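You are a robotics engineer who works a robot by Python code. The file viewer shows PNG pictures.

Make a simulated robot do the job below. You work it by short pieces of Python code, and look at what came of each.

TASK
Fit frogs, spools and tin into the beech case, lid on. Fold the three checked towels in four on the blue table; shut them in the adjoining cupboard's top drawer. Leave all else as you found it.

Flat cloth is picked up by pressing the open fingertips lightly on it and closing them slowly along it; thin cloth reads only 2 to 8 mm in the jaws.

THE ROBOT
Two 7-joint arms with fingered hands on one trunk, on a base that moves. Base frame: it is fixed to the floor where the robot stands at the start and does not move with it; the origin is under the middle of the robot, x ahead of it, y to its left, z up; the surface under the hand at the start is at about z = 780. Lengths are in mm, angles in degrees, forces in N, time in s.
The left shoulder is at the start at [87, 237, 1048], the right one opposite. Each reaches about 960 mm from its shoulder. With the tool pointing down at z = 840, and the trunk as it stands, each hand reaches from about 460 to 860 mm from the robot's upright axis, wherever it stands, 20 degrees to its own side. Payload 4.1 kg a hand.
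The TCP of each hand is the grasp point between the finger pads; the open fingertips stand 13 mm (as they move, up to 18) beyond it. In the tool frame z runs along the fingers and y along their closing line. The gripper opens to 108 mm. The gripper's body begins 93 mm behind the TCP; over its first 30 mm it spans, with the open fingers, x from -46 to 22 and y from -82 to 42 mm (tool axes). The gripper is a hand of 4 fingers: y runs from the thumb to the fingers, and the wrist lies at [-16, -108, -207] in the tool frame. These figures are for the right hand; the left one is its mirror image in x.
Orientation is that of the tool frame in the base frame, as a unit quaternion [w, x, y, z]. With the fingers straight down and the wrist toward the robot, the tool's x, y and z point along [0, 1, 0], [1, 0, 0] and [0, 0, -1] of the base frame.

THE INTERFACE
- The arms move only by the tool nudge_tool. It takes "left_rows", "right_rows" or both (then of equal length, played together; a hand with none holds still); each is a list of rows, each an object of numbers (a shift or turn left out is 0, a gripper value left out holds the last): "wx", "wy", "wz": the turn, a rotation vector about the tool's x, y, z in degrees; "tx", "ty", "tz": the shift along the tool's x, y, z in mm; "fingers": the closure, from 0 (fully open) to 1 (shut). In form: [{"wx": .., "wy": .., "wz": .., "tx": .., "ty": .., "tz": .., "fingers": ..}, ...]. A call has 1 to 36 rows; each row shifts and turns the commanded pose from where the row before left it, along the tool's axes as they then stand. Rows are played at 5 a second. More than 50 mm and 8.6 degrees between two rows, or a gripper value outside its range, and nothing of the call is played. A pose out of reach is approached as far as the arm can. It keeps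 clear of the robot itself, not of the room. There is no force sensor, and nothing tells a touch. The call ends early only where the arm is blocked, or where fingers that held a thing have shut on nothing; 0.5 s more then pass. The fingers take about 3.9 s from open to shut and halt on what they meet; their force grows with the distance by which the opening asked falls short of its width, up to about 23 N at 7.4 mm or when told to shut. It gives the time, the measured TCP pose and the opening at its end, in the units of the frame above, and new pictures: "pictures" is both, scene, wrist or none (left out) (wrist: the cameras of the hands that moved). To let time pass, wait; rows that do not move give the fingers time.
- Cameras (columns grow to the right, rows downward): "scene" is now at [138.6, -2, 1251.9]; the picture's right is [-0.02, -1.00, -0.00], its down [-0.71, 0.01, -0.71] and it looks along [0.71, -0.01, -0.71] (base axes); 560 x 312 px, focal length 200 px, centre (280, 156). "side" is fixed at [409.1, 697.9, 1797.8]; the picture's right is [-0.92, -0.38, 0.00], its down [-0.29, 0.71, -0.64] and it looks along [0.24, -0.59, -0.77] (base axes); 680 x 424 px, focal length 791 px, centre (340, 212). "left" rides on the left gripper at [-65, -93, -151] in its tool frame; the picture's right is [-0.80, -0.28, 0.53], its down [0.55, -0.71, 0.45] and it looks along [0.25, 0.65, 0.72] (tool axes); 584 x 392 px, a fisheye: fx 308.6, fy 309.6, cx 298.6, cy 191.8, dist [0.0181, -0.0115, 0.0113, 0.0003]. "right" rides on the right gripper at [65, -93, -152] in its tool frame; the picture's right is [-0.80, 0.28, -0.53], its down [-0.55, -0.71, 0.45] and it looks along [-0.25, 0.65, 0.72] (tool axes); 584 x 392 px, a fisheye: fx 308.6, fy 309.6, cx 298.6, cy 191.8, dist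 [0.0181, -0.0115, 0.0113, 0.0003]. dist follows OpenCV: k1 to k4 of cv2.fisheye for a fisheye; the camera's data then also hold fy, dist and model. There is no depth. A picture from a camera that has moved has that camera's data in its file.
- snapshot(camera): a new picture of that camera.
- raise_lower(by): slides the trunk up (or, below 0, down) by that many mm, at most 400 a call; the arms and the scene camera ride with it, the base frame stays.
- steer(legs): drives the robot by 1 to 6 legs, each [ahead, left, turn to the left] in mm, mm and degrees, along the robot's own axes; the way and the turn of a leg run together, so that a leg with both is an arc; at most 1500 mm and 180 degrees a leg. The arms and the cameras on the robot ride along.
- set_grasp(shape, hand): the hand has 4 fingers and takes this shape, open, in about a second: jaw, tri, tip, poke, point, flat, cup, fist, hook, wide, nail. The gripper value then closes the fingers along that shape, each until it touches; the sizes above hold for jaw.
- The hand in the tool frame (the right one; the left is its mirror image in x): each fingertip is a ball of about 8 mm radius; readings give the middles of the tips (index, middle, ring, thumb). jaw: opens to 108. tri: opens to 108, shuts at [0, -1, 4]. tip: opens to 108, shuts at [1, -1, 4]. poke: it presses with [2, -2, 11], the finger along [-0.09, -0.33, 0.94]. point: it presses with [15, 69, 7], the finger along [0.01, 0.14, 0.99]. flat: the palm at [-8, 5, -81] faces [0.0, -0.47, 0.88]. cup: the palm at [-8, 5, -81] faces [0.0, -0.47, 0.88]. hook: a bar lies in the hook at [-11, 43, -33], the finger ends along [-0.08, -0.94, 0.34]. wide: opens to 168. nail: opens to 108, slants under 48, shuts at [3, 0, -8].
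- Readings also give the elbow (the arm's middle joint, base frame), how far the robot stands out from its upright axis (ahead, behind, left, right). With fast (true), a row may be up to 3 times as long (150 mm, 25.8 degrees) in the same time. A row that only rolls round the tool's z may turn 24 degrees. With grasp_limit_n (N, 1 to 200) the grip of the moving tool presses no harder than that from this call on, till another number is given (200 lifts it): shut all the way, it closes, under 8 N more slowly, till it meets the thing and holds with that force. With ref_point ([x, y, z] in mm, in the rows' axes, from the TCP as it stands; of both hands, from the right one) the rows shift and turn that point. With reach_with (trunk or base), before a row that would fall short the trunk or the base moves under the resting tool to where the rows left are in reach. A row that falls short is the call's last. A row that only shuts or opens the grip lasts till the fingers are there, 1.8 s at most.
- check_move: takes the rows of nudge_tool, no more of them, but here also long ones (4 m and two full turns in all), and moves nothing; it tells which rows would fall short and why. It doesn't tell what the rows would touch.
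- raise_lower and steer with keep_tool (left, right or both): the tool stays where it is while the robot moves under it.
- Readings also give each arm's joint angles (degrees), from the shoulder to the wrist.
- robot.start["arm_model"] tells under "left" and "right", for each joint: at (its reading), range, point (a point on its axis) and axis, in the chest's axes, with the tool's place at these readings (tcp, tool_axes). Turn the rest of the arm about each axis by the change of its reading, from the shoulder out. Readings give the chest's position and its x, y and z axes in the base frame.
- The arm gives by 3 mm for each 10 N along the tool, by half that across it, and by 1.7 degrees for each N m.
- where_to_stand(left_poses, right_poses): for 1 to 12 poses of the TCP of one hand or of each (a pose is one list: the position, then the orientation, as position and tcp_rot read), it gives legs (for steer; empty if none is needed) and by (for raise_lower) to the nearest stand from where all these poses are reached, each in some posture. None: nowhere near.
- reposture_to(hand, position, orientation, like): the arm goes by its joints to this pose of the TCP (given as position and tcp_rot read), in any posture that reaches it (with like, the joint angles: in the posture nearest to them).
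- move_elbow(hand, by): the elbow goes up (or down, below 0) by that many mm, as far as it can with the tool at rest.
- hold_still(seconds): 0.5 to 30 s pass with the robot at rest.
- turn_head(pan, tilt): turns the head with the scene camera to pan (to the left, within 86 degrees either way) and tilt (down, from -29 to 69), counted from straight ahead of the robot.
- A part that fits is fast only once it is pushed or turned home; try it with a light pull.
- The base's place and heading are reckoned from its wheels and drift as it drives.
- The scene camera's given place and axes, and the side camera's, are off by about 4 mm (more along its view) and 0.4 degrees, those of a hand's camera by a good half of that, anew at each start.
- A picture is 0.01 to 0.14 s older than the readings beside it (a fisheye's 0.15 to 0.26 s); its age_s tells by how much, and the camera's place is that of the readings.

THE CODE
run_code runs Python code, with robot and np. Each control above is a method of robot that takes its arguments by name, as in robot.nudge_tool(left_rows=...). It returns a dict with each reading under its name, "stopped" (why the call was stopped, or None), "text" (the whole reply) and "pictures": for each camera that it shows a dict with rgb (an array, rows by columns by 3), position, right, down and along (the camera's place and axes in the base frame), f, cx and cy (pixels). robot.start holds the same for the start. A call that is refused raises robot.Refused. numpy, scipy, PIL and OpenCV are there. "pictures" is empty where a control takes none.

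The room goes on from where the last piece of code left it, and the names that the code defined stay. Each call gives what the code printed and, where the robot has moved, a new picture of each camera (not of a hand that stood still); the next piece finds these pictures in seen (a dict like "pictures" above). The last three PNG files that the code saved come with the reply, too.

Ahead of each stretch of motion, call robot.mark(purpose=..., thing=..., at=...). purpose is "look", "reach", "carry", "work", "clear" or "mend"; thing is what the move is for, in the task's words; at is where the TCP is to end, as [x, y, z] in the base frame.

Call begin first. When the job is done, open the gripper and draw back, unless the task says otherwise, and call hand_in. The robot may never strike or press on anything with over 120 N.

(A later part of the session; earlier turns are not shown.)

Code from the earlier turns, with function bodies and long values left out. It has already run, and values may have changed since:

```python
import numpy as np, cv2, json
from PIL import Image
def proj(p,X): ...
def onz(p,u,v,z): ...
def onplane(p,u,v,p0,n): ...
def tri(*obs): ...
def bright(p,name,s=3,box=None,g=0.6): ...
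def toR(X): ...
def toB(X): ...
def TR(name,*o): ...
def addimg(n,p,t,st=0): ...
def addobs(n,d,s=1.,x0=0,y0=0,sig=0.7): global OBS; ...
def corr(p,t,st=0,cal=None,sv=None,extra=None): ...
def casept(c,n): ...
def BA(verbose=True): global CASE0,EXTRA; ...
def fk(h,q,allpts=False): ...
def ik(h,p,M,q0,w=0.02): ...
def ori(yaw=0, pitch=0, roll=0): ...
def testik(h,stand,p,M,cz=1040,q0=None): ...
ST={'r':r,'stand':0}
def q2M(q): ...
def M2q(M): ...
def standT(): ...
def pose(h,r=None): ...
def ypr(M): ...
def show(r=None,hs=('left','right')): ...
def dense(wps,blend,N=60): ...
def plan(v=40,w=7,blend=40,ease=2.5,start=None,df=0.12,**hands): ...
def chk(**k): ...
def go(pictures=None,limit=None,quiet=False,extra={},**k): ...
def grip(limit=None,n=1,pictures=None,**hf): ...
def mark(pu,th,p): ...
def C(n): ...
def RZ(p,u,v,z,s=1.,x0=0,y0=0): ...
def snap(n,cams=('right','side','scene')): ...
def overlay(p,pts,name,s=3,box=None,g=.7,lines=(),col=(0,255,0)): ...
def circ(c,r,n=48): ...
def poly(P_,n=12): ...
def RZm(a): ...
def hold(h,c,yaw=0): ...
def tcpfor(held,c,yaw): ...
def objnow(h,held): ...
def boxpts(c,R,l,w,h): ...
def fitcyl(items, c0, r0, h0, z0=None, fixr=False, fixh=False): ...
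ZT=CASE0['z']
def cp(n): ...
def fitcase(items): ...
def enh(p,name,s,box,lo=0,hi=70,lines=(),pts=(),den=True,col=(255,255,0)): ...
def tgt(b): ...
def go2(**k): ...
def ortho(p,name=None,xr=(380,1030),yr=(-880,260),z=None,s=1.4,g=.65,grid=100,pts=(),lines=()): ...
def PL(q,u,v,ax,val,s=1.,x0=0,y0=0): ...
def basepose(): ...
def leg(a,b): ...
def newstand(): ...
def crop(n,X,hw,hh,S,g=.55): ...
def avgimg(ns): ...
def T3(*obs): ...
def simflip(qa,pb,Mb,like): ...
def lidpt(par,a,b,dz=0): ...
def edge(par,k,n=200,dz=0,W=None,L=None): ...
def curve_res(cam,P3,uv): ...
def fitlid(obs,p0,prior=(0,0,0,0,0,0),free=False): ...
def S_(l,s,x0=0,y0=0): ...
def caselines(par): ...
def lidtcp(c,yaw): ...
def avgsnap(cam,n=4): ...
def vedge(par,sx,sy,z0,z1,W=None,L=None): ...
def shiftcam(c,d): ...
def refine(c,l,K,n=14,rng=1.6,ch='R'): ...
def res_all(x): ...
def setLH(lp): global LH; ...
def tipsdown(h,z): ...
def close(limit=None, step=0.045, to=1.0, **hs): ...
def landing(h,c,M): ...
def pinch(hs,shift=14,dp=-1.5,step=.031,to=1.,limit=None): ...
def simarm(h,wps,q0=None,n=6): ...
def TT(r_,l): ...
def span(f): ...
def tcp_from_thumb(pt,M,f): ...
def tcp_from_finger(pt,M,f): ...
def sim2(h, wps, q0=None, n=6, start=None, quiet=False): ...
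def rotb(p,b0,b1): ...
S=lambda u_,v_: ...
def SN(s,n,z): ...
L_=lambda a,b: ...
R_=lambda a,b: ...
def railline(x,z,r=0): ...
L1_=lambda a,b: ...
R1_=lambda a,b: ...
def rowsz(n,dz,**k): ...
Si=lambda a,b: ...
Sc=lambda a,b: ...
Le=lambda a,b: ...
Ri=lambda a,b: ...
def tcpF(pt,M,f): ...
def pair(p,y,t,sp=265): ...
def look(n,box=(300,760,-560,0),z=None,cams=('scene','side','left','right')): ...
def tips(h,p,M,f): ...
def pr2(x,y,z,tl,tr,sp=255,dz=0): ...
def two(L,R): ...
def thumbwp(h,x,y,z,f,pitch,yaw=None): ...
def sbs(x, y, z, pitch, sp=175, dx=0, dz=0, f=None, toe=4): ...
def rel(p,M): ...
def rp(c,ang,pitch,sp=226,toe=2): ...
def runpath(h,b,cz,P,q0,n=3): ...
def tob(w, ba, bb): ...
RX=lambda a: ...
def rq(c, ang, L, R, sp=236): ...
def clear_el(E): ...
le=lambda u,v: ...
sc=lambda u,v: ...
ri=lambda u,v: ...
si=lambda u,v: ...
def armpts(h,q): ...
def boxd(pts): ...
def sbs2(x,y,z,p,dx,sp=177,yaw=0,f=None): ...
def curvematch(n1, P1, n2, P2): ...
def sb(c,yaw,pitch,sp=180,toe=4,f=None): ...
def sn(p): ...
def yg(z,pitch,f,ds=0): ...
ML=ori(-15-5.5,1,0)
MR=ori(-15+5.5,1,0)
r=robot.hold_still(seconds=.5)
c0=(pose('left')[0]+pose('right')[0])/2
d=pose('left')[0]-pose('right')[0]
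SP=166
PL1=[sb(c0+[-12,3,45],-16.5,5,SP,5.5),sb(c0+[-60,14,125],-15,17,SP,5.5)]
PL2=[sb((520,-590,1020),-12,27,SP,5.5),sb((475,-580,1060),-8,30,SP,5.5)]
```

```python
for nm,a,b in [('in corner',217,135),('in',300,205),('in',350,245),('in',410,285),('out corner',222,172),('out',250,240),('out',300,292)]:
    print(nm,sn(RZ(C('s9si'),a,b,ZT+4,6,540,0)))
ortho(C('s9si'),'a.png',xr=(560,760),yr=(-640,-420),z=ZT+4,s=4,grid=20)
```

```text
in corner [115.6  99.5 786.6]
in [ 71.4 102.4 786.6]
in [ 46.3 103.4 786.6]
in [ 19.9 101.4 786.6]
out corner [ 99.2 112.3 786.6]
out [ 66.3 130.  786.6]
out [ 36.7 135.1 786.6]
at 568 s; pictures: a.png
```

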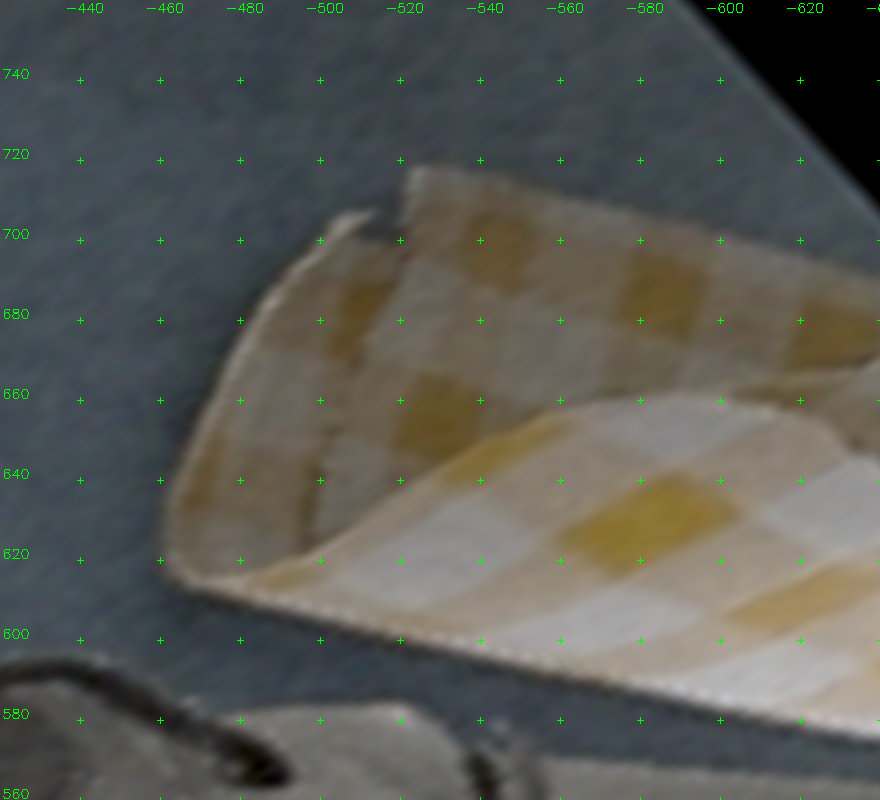

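```python
def chk(Ws,**k):
    rows,path=plan(left=[w[0] for w in Ws],right=[w[1] for w in Ws],**k)
    t=robot.check_move(**{a:b[:36] for a,b in rows.items()})['text']; return len(rows['left_rows']),t[:300]
for (x,y,yaw,p) in [(455,-575,-8,20),(455,-575,-8,12),(455,-575,-12,20),(440,-575,-8,12),(455,-575,-4,12)]:
    Ws=[sb((520,-590,1020),-12,p,SP,5.5),sb((x,y,1060),yaw,p,SP,5.5)]
    print(x,y,yaw,p,chk(Ws,v=24))
    for i,h in enumerate(('left','right')): simarm(h,[w[i][:2] for w in Ws])
```

```text
455 -575 -8 20 (11, 'every row is in reach\nleft fingertips at the last pose, as now bent (base frame): [[271.0, -639.0, 1061.0], [282.0, -624.0, 1062.0], [286.0, -606.0, 1063.0], [261.0, -624.0, 1058.0]]\nright fingertips at the last pose, as now bent (base frame): [[200.0, -765.0, 1059.0], [194.0, -783.0, 1060.0], [150.')
left [ 537. -509. 1020.] q [  61.    1.  -50.  102.   -4. -112.   66.] e 0.0 el [ 435. -182.  969.] wr [ 378. -442. 1177.]
left [ 467. -493. 1060.] q [  48.  -20.  -41.  105.  -35. -112.   43.] e 20.7 el [ 314. -247.  914.] wr [ 304. -424. 1197.]
right [ 503. -671. 1020.] q [  96.   87. -112.  126.   20.  -34.   93.] e 0.0 el [  33. -800. 1279.] wr [ 330. -668. 1177.]
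right [ 443. -657. 1060.] q [ 103.   97. -114.  136.   29.  -33.   82.] e 0.0 el [ -35. -796. 1293.] wr [ 270. -666. 1217.]
455 -575 -8 12 (11, 'every row is in reach\nleft fingertips at the last pose, as now bent (base frame): [[270.0, -639.0, 1058.0], [282.0, -624.0, 1060.0], [286.0, -606.0, 1061.0], [261.0, -624.0, 1058.0]]\nright fingertips at the last pose, as now bent (base frame): [[200.0, -764.0, 1057.0], [194.0, -782.0, 1059.0], [158.')
left [ 537. -509. 1020.] q [  73.   11.  -58.  104.   23. -112.   84.] e 0.0 el [ 492. -156. 1052.] wr [ 400. -449. 1200.]
left [ 467. -493. 1060.] q [  95.   20.  -73.  117.   52. -112.  115.] e 0.0 el [ 509. -155. 1208.] wr [ 326. -442. 1240.]
right [ 503. -671. 1020.] q [ 106.   84. -119.  125.   39.  -34.   82.] e 0.0 el [  51. -787. 1309.] wr [ 353. -670. 1200.]
right [ 443. -657. 1060.] q [ 115.   93. -122.  135.   48.  -35.   71.] e 0.0 el [ -17. -787. 1319.] wr [ 294. -667. 1240.]
455 -575 -12 20 (11, 'every row is in reach\nleft fingertips at the last pose, as now bent (base frame): [[274.0, -643.0, 1060.0], [287.0, -628.0, 1062.0], [292.0, -611.0, 1062.0], [266.0, -627.0, 1058.0]]\nright fingertips at the last pose, as now bent (base frame): [[195.0, -762.0, 1058.0], [188.0, -780.0, 1060.0], [144.')
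left [ 537. -509. 1020.] q [  61.    1.  -50.  102.   -4. -112.   66.] e 0.0 el [ 435. -182.  969.] wr [ 378. -442. 1177.]
left [ 472. -494. 1060.] q [  49.  -20.  -39.  106.  -32. -112.   40.] e 12.7 el [ 316. -249.  917.] wr [ 314. -419. 1205.]
right [ 503. -671. 1020.] q [  96.   87. -112.  126.   20.  -34.   93.] e 0.0 el [  33. -800. 1279.] wr [ 330. -668. 1177.]
right [ 438. -656. 1060.] q [ 103.   97. -114.  139.   27.  -38.   86.] e 0.0 el [ -35. -796. 1292.] wr [ 265. -653. 1217.]
440 -575 -8 12 (12, 'every row is in reach\nleft fingertips at the last pose, as now bent (base frame): [[256.0, -634.0, 1059.0], [268.0, -619.0, 1060.0], [272.0, -601.0, 1062.0], [247.0, -619.0, 1058.0]]\nright fingertips at the last pose, as now bent (base frame): [[186.0, -759.0, 1057.0], [180.0, -777.0, 1058.0], [144.')
left [ 537. -509. 1020.] q [  73.   11.  -58.  104.   23. -112.   84.] e 0.0 el [ 492. -156. 1052.] wr [ 400. -449. 1200.]
left [ 452. -493. 1060.] q [  97.   19.  -74.  118.   54. -112.  118.] e 0.0 el [ 505. -161. 1220.] wr [ 311. -442. 1240.]
right [ 503. -671. 1020.] q [ 106.   84. -119.  125.   39.  -34.   82.] e 0.0 el [  51. -787. 1309.] wr [ 353. -670. 1200.]
right [ 428. -657. 1060.] q [ 115.   96. -122.  137.   49.  -36.   70.] e 0.0 el [ -32. -788. 1315.] wr [ 279. -667. 1240.]
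455 -575 -4 12 (11, 'every row is in reach\nleft fingertips at the last pose, as now bent (base frame): [[266.0, -636.0, 1059.0], [277.0, -620.0, 1060.0], [279.0, -602.0, 1062.0], [256.0, -622.0, 1058.0]]\nright fingertips at the last pose, as now bent (base frame): [[204.0, -766.0, 1057.0], [200.0, -784.0, 1059.0], [165.')
left [ 537. -509. 1020.] q [  73.   11.  -58.  104.   23. -112.   84.] e 0.0 el [ 492. -156. 1052.] wr [ 400. -449. 1200.]
left [ 461. -492. 1060.] q [  99.   19.  -76.  116.   57. -112.  121.] e 0.0 el [ 502. -163. 1232.] wr [ 317. -452. 1240.]
right [ 503. -671. 1020.] q [ 106.   84. -119.  125.   39.  -34.   82.] e 0.0 el [  51. -787. 1309.] wr [ 353. -670. 1200.]
right [ 449. -658. 1060.] q [ 116.   93. -123.  133.   52.  -31.   65.] e 0.0 el [ -14. -786. 1322.] wr [ 301. -678. 1240.]
at 568 s; pictures: scene, side
```

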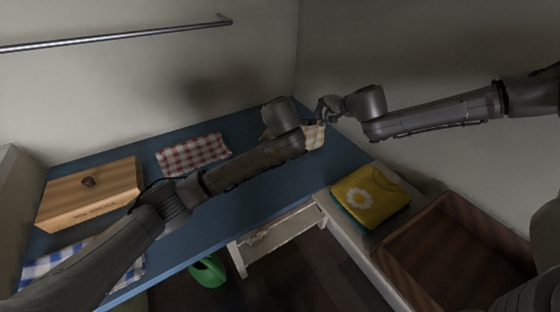

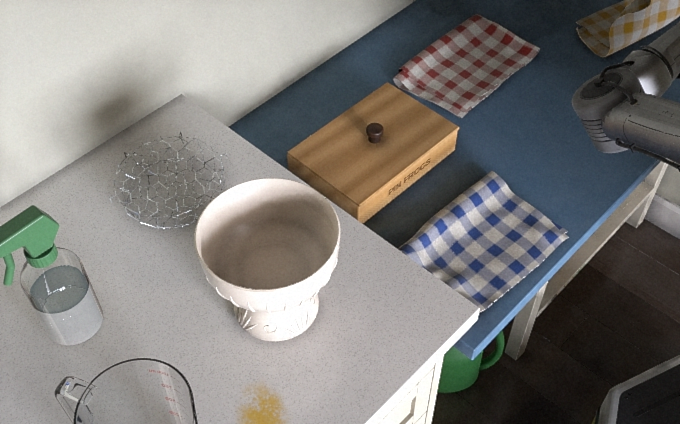

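```python
def sbm(c,yaw,pl,pr,sp=166,toe=5.5,f=None):
    return sb(c,yaw,pl,sp,toe,f)[0],sb(c,yaw,pr,sp,toe,f)[1]
Ws=[sbm((535,-598,1015),-11,12,18),sbm((452,-588,1062),-4,11,19)]
go2(left=[w[0] for w in Ws],right=[w[1] for w in Ws],v=22,blend=35)
look('t0')
bright(C('t0ri'),'b.png',2,g=.6); bright(C('t0le'),'c.png',2,g=.6); bright(C('t0sc'),'a.png',3,(150,30,450,250))
```

```text
left [ 458.1 -504.8 1062.8] ypr [-9.8 11.   0.2] w 6.7 q [  96.4   16.4  -71.5  113.5   54.2 -115.9  117.1] elb [ 491.2 -179.  1209. ]
right [ 446.4 -671.  1061.9] ypr [ 0.9 19.   0.4] w 1.9 q [ 111.4   98.1 -121.9  133.9   35.   -26.    74.8] elb [ -51.9 -792.8 1300. ]
t 570.6 stopped None chest [  -2.7 -185.7 1146.4]
at 572 s; pictures: scene, right, left, side, b.png, c.png, a.png
```

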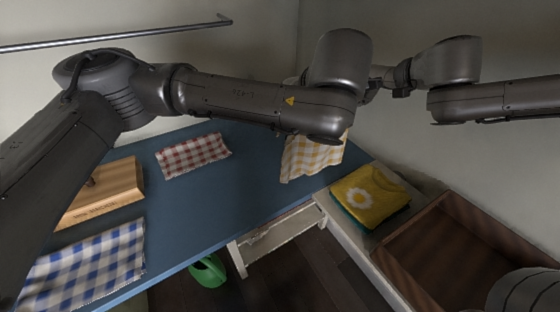

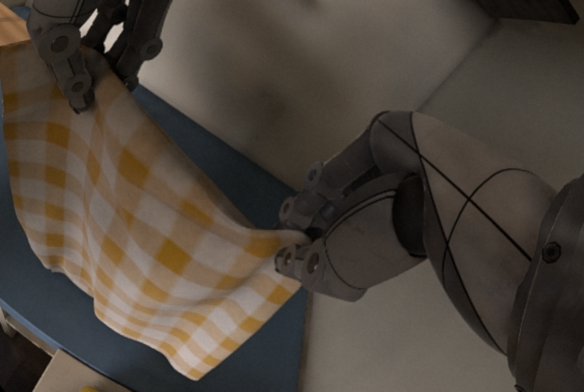

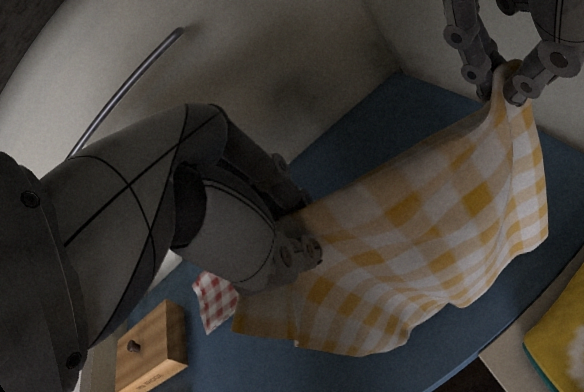

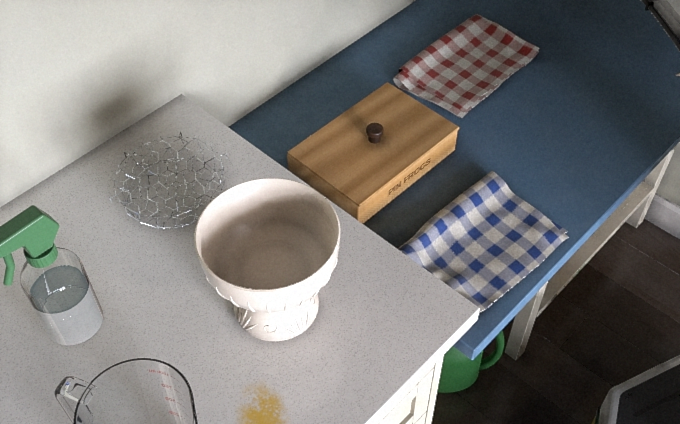

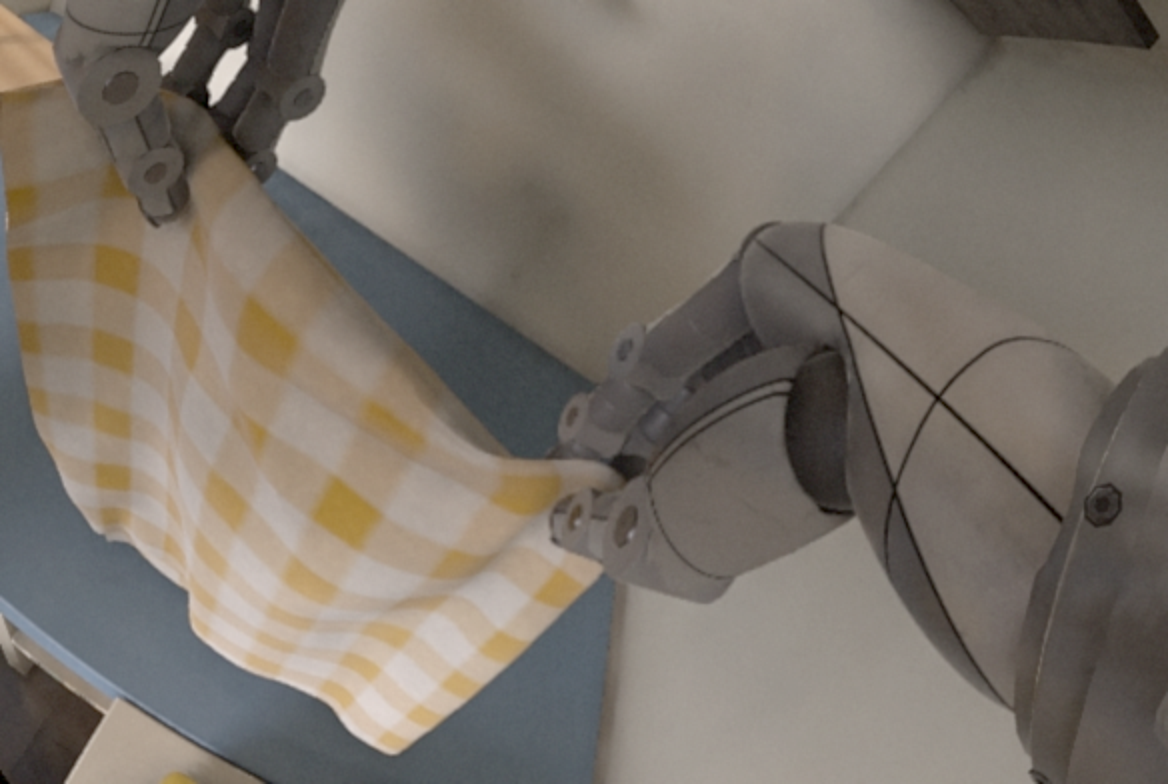

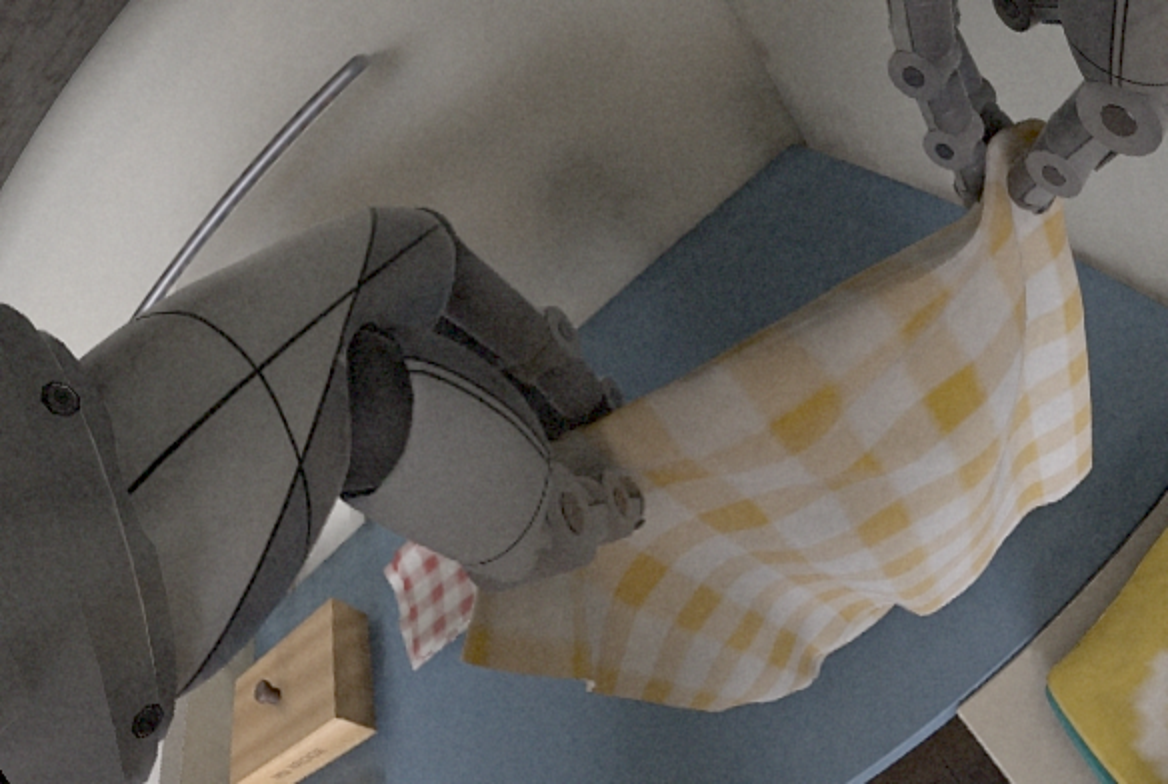

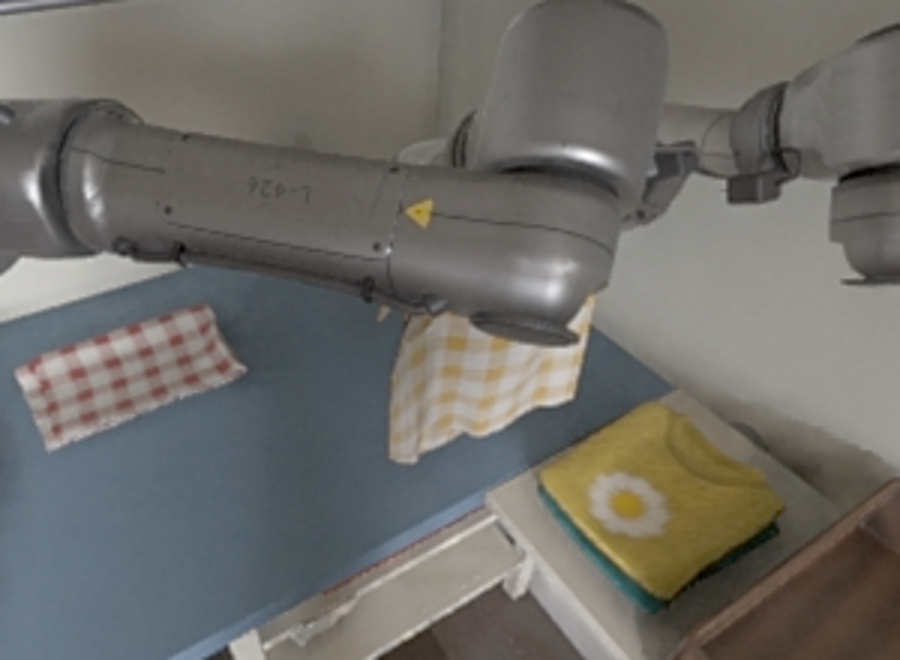

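```python
print(T3(('t0sc',575,398,3,150,30),('t0ri',395,753,2,0,0),('t0le',1090,467,2,0,0)))
print(T3(('t0sc',415,463,3,150,30),('t0ri',105,535,2,0,0),('t0le',810,686,2,0,0)))
print(T3(('t0sc',390,460,3,150,30),('t0le',715,712,2,0,0)))
print(T3(('t0sc',482,437,3,150,30),('t0ri',192,630,2,0,0),('t0le',925,615,2,0,0)))
bright(C('t0sc'),'a.png',8,(265,120,365,195))
```

```text
(array([ 445.1, -708.6,  817.2]), [5.2, 3.7, 3.2])
(array([ 468.3, -489.5,  806.3]), [5.3, 4.4, 1.3])
(array([ 459.5, -446. ,  857.7]), [11.4, 11.4])
(array([ 450.3, -570.5,  819.8]), [3.7, 2.1, 3.5])
at 572 s; pictures: a.png
```

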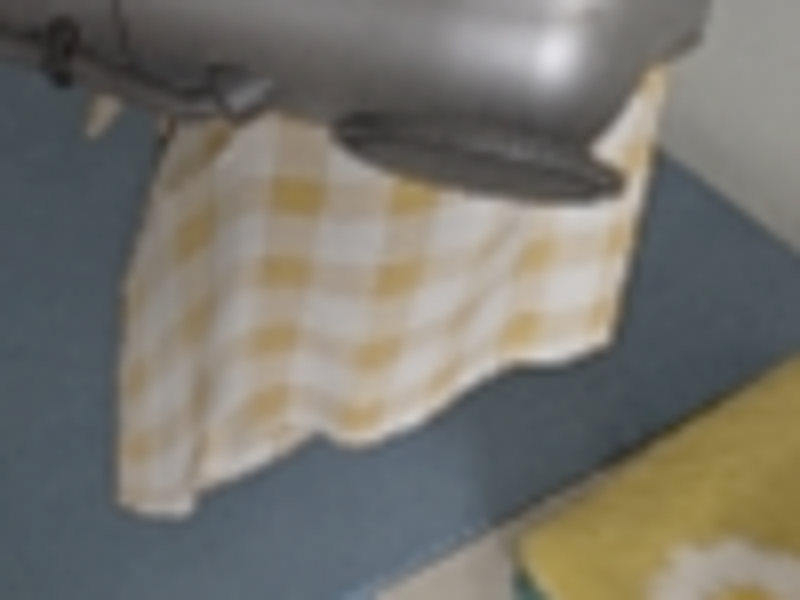

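```python
Ws=[sbm((500,-588,1030),-3,11,17),sbm((570,-587,985),-2,11,14),sbm((660,-586,895),-1,10,10),sbm((735,-585,828),0,6,6)]
mark('work','yellow checked towel',Ws[-1][0][0])
go2(left=[w[0] for w in Ws],right=[w[1] for w in Ws],v=22,blend=35)
look('t1')
bright(C('t1ri'),'b.png',2,g=.6); bright(C('t1le'),'c.png',2,g=.6); bright(C('t1si'),'a.png',6,(540,0,680,130))
```

```text
left [ 734.6 -502.1  826.9] ypr [-5.3  6.1 -0. ] w 6.7 q [ 83.5  15.8 -94.8  65.9  45.4 -67.9 100.2] elb [ 499.6 -155.6 1110. ]
right [ 736.3 -667.9  829.1] ypr [5.7 6.  0. ] w 1.6 q [  95.3   34.8 -142.6   62.3   53.8    8.4   84.2] elb [ 306.8 -649.8 1207. ]
t 576.4 stopped None chest [  -0.2 -185.1 1147.3]
at 576 s; pictures: scene, right, left, side, b.png, c.png, a.png
```

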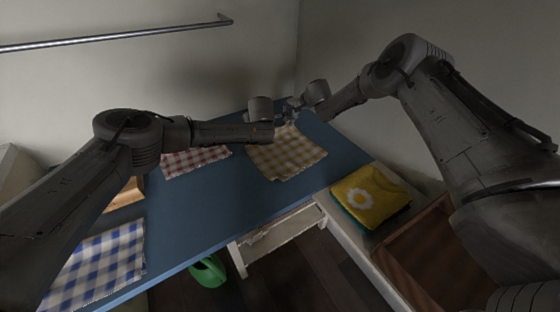

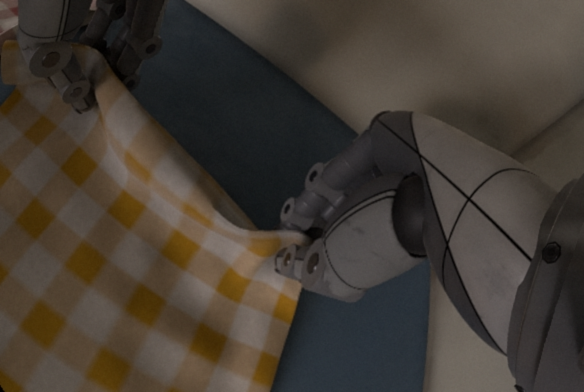

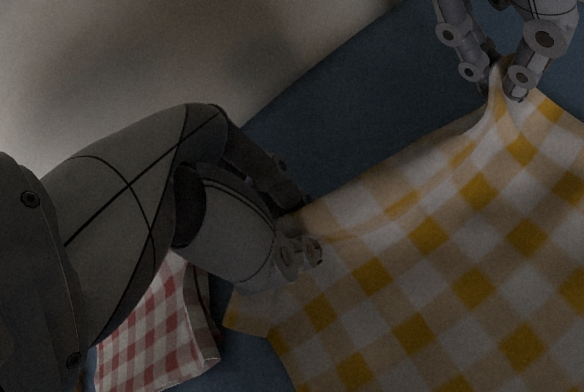

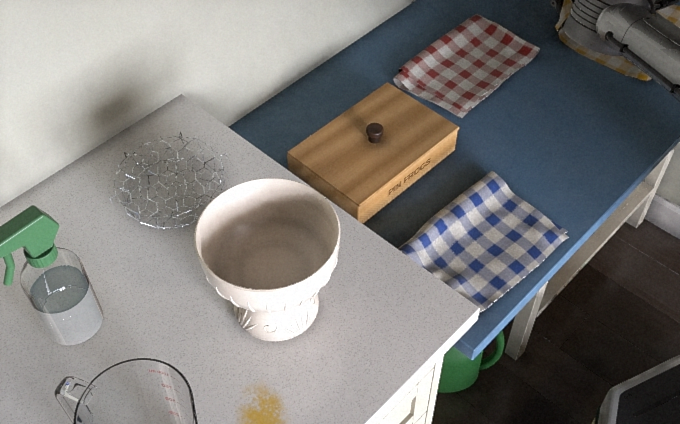

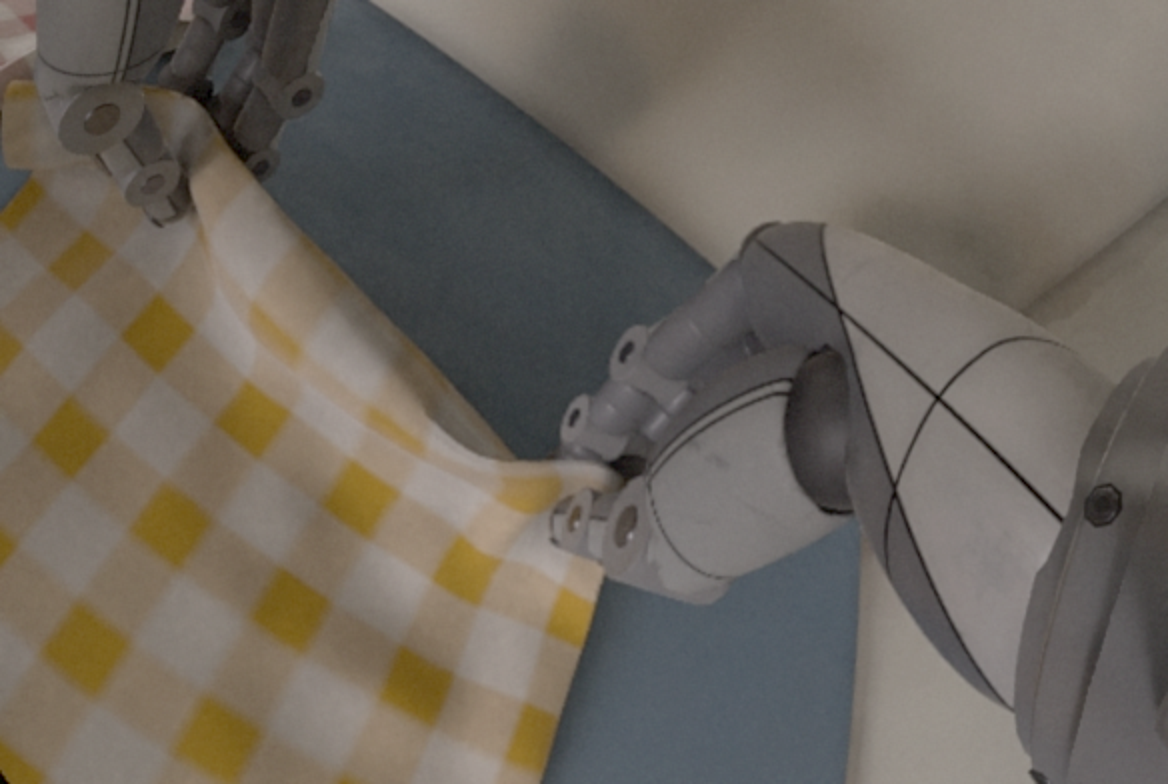

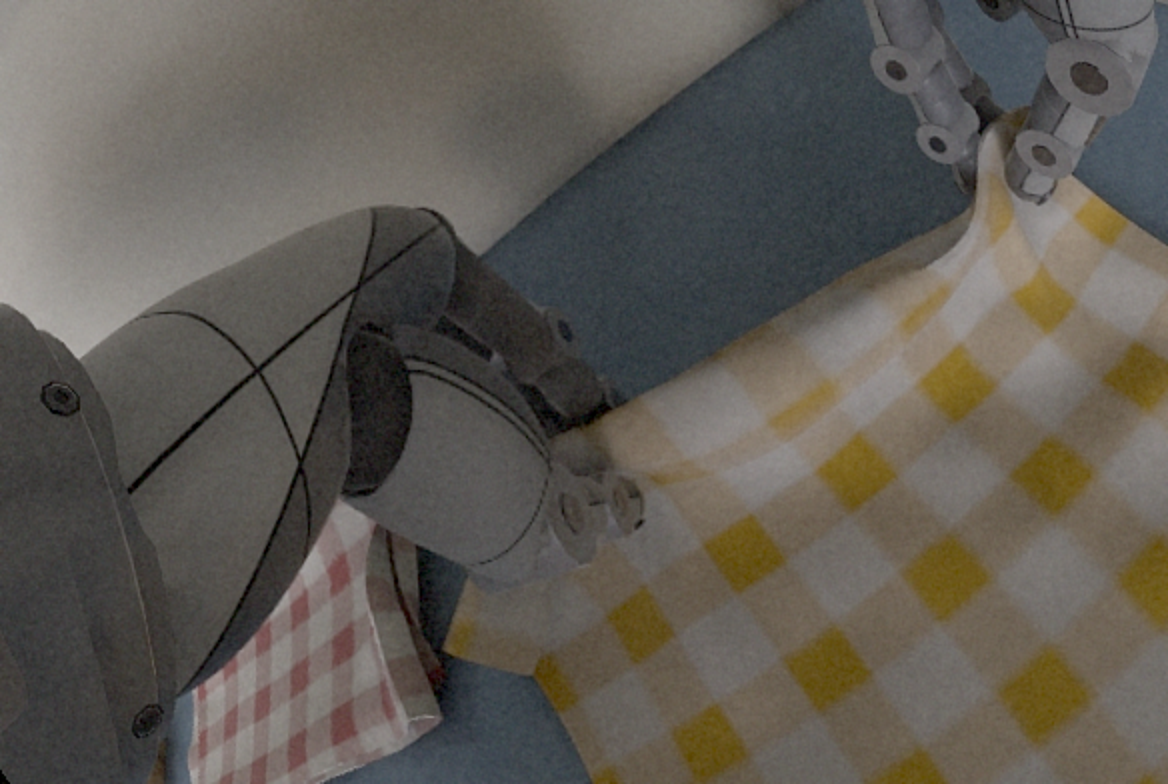

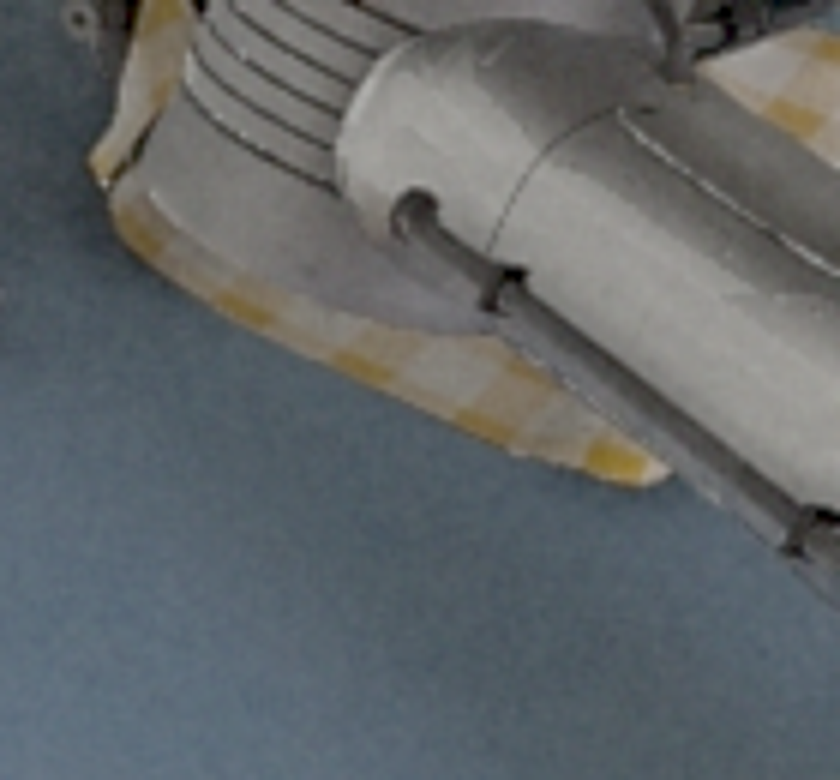

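```python
ortho(C('t1sc'),'a.png',xr=(400,850),yr=(-800,-350),z=ZT+4,s=2,grid=50)
ortho(C('t1si'),'b.png',xr=(400,850),yr=(-800,-350),z=ZT+4,s=2,grid=50)
bright(C('t1sc'),'c.png',8,(235,100,345,195))
```

```text
at 576 s; pictures: a.png, b.png, c.png
```

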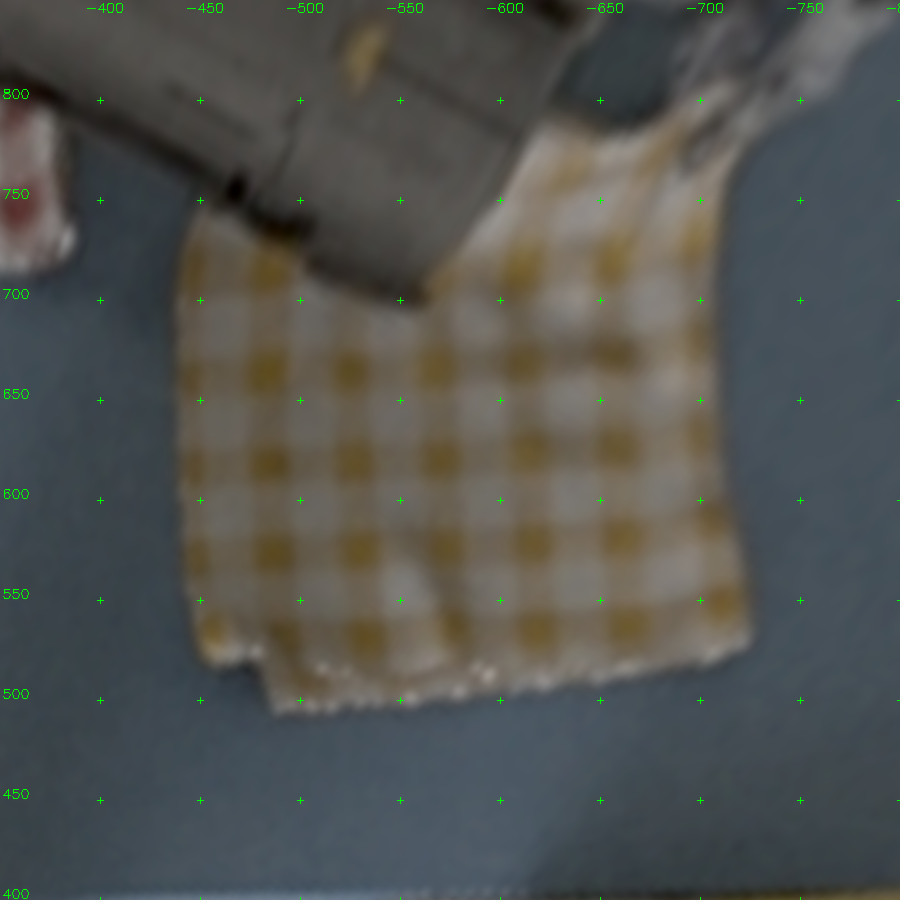

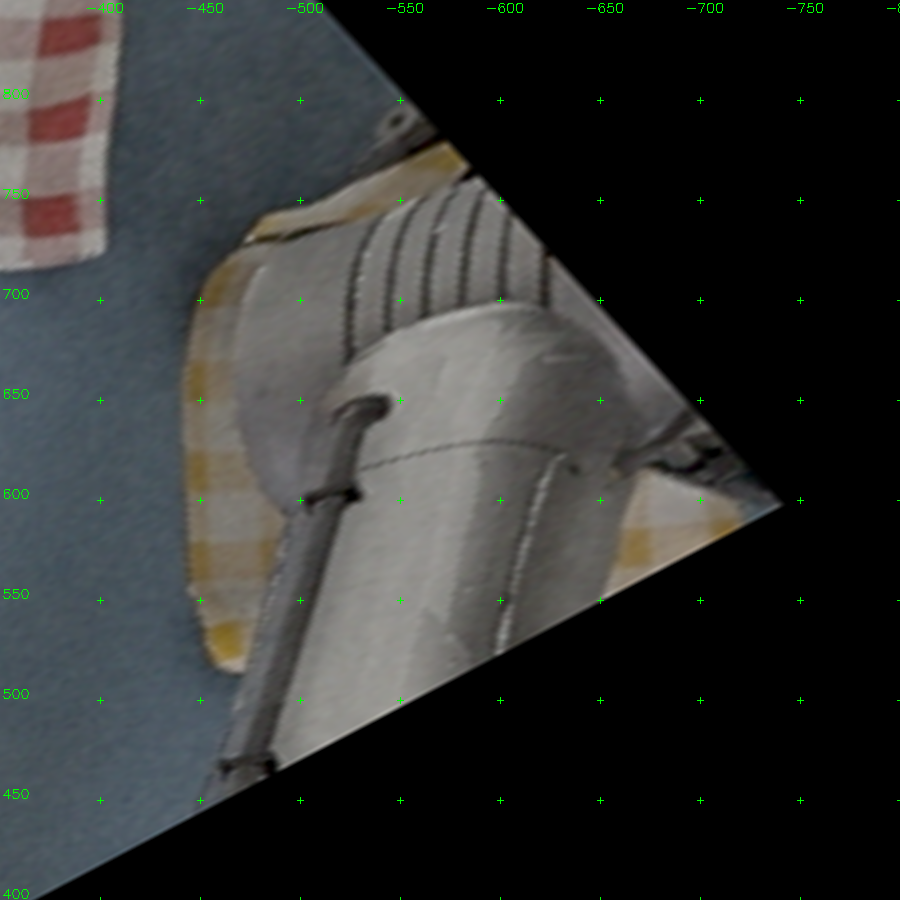

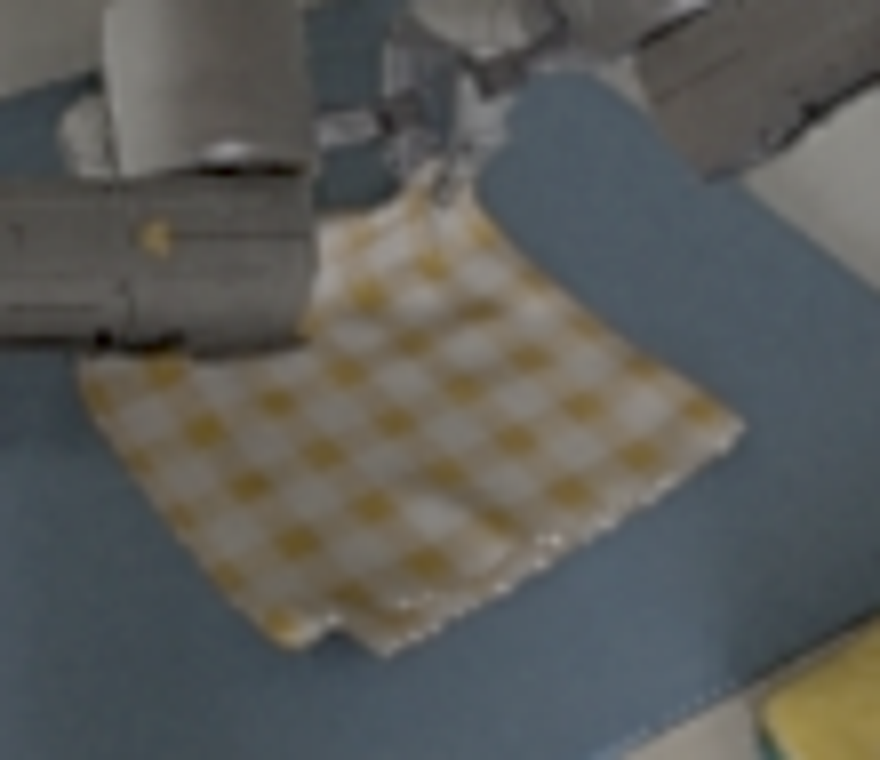

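```python
Ws=[sbm((728,-585,843),0,24,24),sbm((716,-585,832),0,41,41),sbm((703,-585,814),0,42,42)]
for i,h in enumerate(('left','right')): simarm(h,[w[i][:2] for w in Ws])
go2(left=[w[0] for w in Ws],right=[w[1] for w in Ws],v=14,blend=12)
look('t2')
bright(C('t2ri'),'b.png',2,g=.6); bright(C('t2le'),'c.png',2,g=.6); bright(C('t2si'),'a.png',6,(540,0,680,130))
```

```text
left [ 728. -502.  843.] q [  82.   16. -101.   72.   26.  -75.  115.] e 0.0 el [ 509. -148. 1098.] wr [ 547. -468.  988.]
left [ 716. -502.  832.] q [  79.   12. -109.   71.   10.  -84.  127.] e 0.0 el [ 495. -160. 1066.] wr [ 501. -465.  917.]
left [ 703. -502.  814.] q [  77.   10. -110.   70.    8.  -86.  128.] e 0.0 el [ 489. -164. 1052.] wr [ 487. -465.  895.]
right [ 728. -668.  843.] q [ 100.   33. -144.   74.  138.   25.    3.] e 0.0 el [ 322. -631. 1235.] wr [ 547. -702.  988.]
right [ 716. -668.  832.] q [  93.   36. -142.   79.  139.   48.   -5.] e 0.0 el [ 312. -655. 1197.] wr [ 501. -705.  917.]
right [ 703. -668.  814.] q [  91.   36. -142.   80.  138.   51.   -6.] e 0.0 el [ 309. -660. 1184.] wr [ 487. -705.  895.]
STOPPED stopped in row 9 (right hand): the arm was blocked; the commanded pose is now the measured one
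left [ 711.7 -501.7  826.2] ypr [-5.6 40.7  0.1] w 5.4 q [  78.6   12.5 -108.    72.2    9.   -85.4  126.1] elb [ 488.  -158.9 1063. ]
right [ 710.3 -671.   841.9] ypr [ 5.9 40.9 -1.1] w 0.6 q [ 40.9  40.5 -47.8  73.1  -5.9  -6.4  63.9] elb [ 147.9 -713.2  941. ]
t 579.4 stopped stopped in row 9 (right hand): the arm was blocked; the commanded pose is now the measured one chest [  -1.2 -185.1 1145.7]
at 579 s; pictures: scene, right, left, side, b.png, c.png, a.png
```

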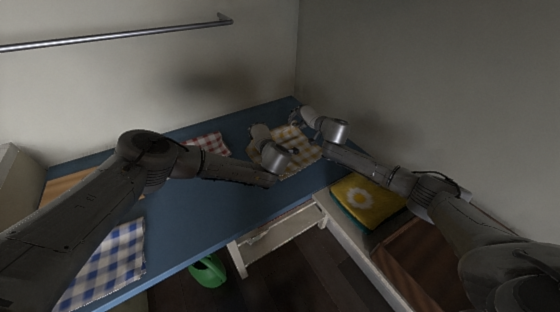

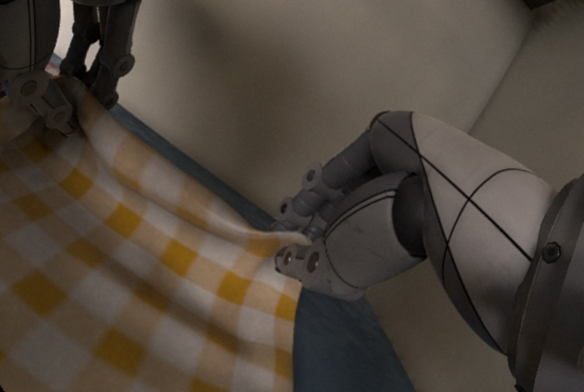

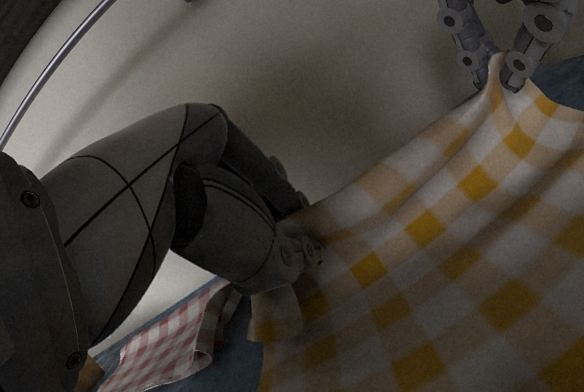

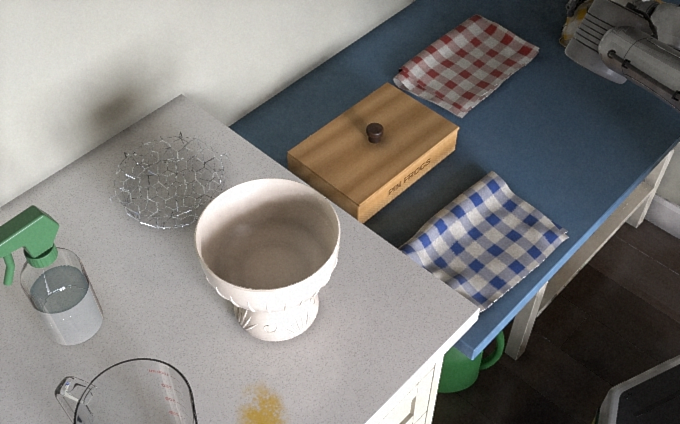

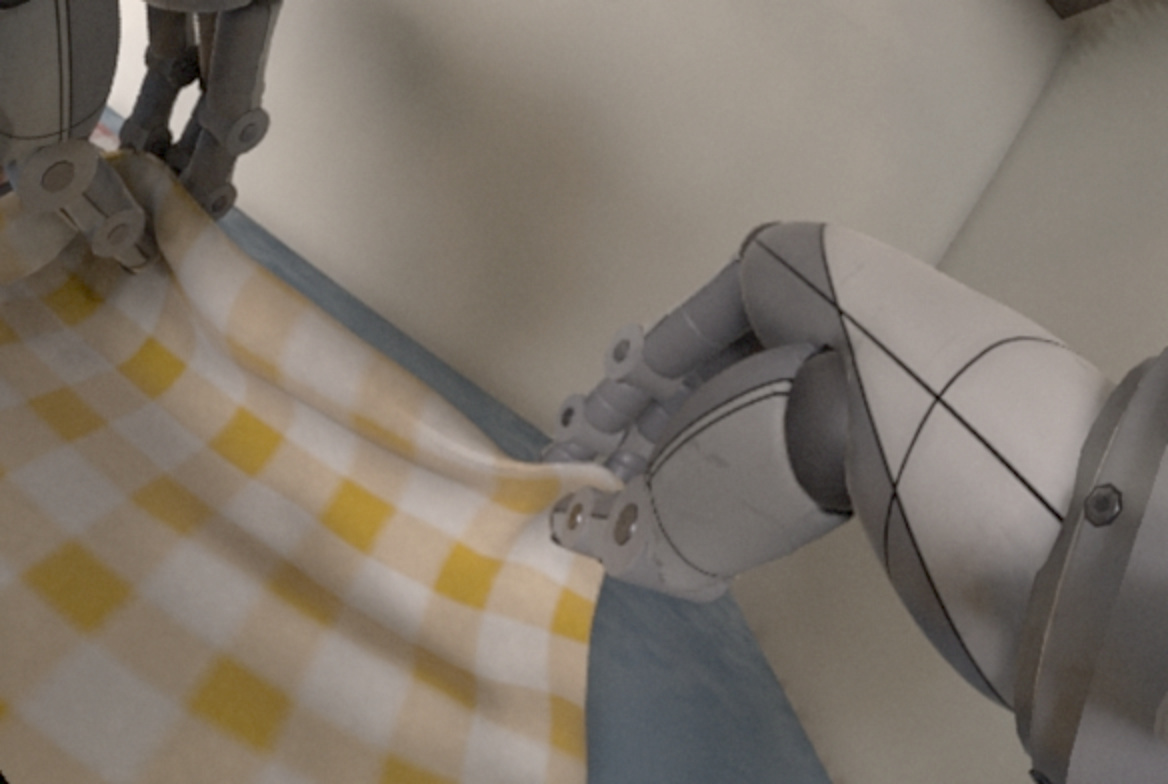

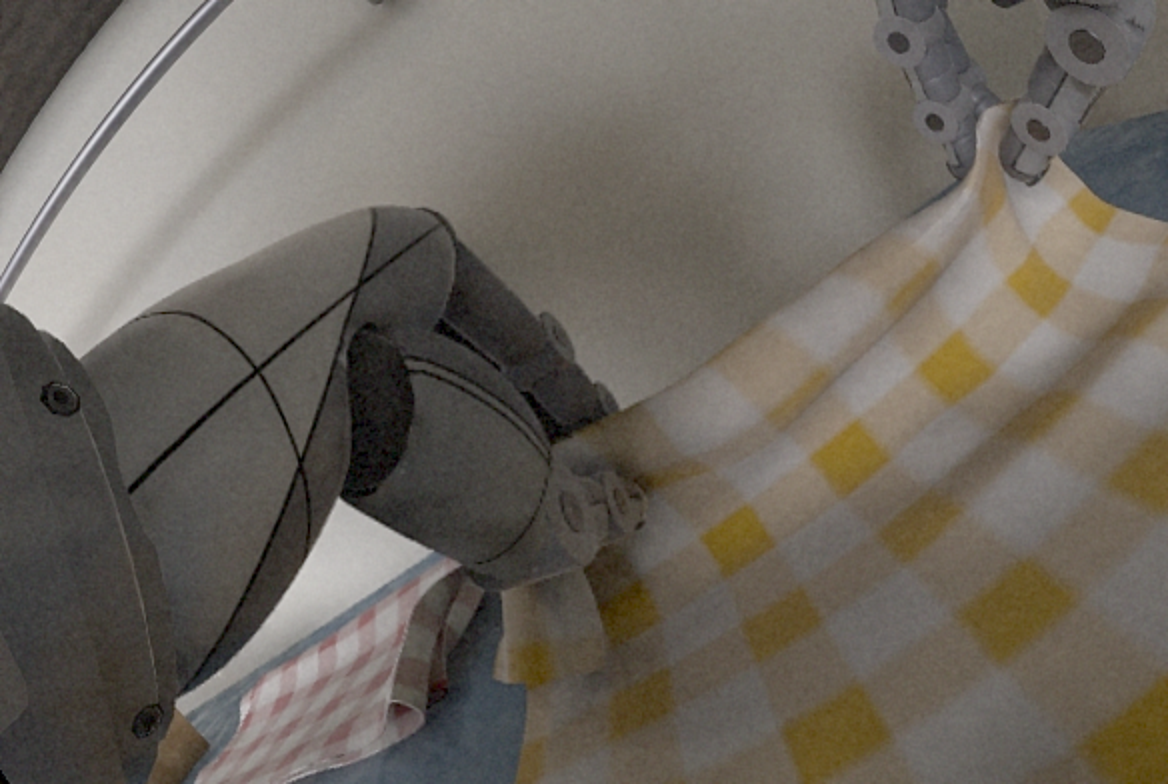

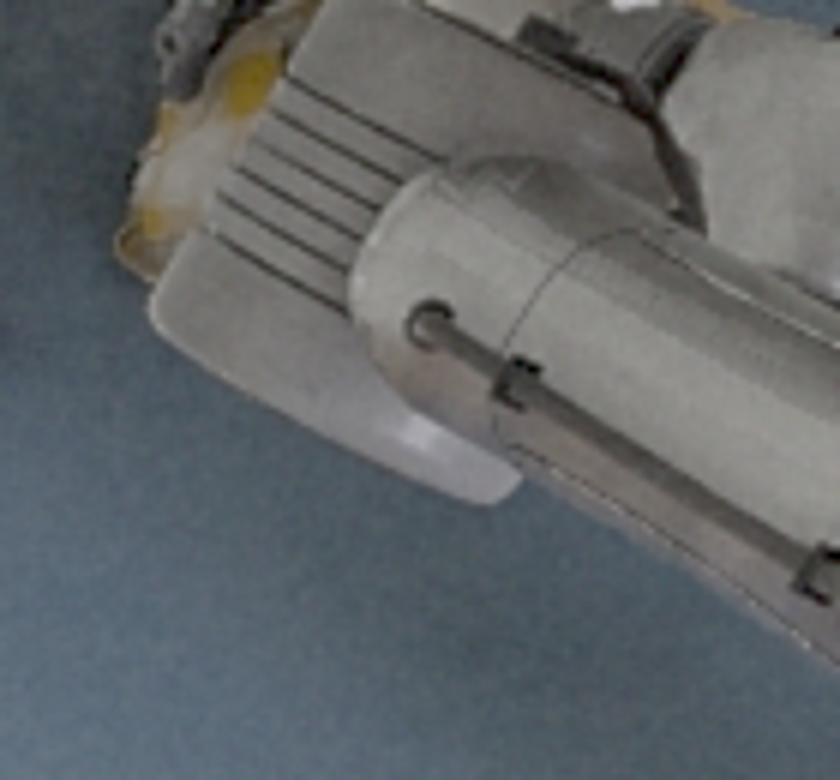

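```python
a=C('s6sc')['rgb']; b=C('t2sc')['rgb']; c=C('t1sc')['rgb']
def crop(x): return cv2.resize(((x[140:312,310:560]/255.)**.55*255).astype(np.uint8),None,fx=4,fy=4,interpolation=cv2.INTER_CUBIC)
Image.fromarray(np.vstack([crop(a),crop(b)])).save('a.png')
q=np.array(ST['r']['right_joint angles']); print(armpts('right',q).round()); print(boxd(armpts('right',q)))
print(ST['r']['text'])
```

```text
[[   2. -363. 1146.]
 [ -10. -435. 1151.]
 [  31. -522. 1089.]
 [ 157. -712.  944.]
 [ 262. -719.  912.]
 [ 494. -704.  936.]
 [ 548. -699.  926.]]
57.89151681354424
time: 579.4
left_position: [492.2, -718.3, 826.2]
left_tcp_rot: [0.294, 0.795, 0.497, 0.185]
left_grip_width: 5.4
left_shape: jaw
left_fingertips: [[-7.1, 11.8, 5.3], [10.2, 12.1, 4.6], [27.3, 5.6, -0.5], [-2.3, -4.0, 0.3]]
left_joint angles: [78.6, 12.5, -108.0, 72.2, 9.0, -85.4, 126.1]
left_elbow: [402.0, -319.0, 1063.0]
right_position: [431.9, -876.5, 841.9]
right_tcp_rot: [0.282, 0.743, 0.571, 0.207]
right_grip_width: 0.6
right_shape: tri
right_fingertips: [[11.7, 7.8, 4.6], [-7.1, 10.9, 5.0], [-26.9, -4.3, -71.5], [2.0, -5.3, 2.3]]
right_joint angles: [40.9, 40.5, -47.8, 73.1, -5.9, -6.4, 63.9]
right_elbow: [-110.0, -720.0, 941.0]
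left joints allow a turn about the tool's z of: [170.0, -60.0]
right joints allow a turn about the tool's z of: [30.0, -90.0]
trunk travel left (down, up): [-652.0, 288.0]
robot x, y, heading: [-77.5, -166.8, -40.9]
stands out: [880.0, 290.0, 310.0, 520.0]
chest position: [-65.7, -173.1, 1145.7]
chest axes: [[0.7559, -0.6546, -0.0104], [0.6546, 0.756, -0.0041], [0.0106, -0.0037, 0.9999]]
head pan, tilt: [-9.9, 43.9]
stopped in row 9 (right hand): the arm was blocked; the commanded pose is now the measured one
at 579 s; pictures: a.png
```

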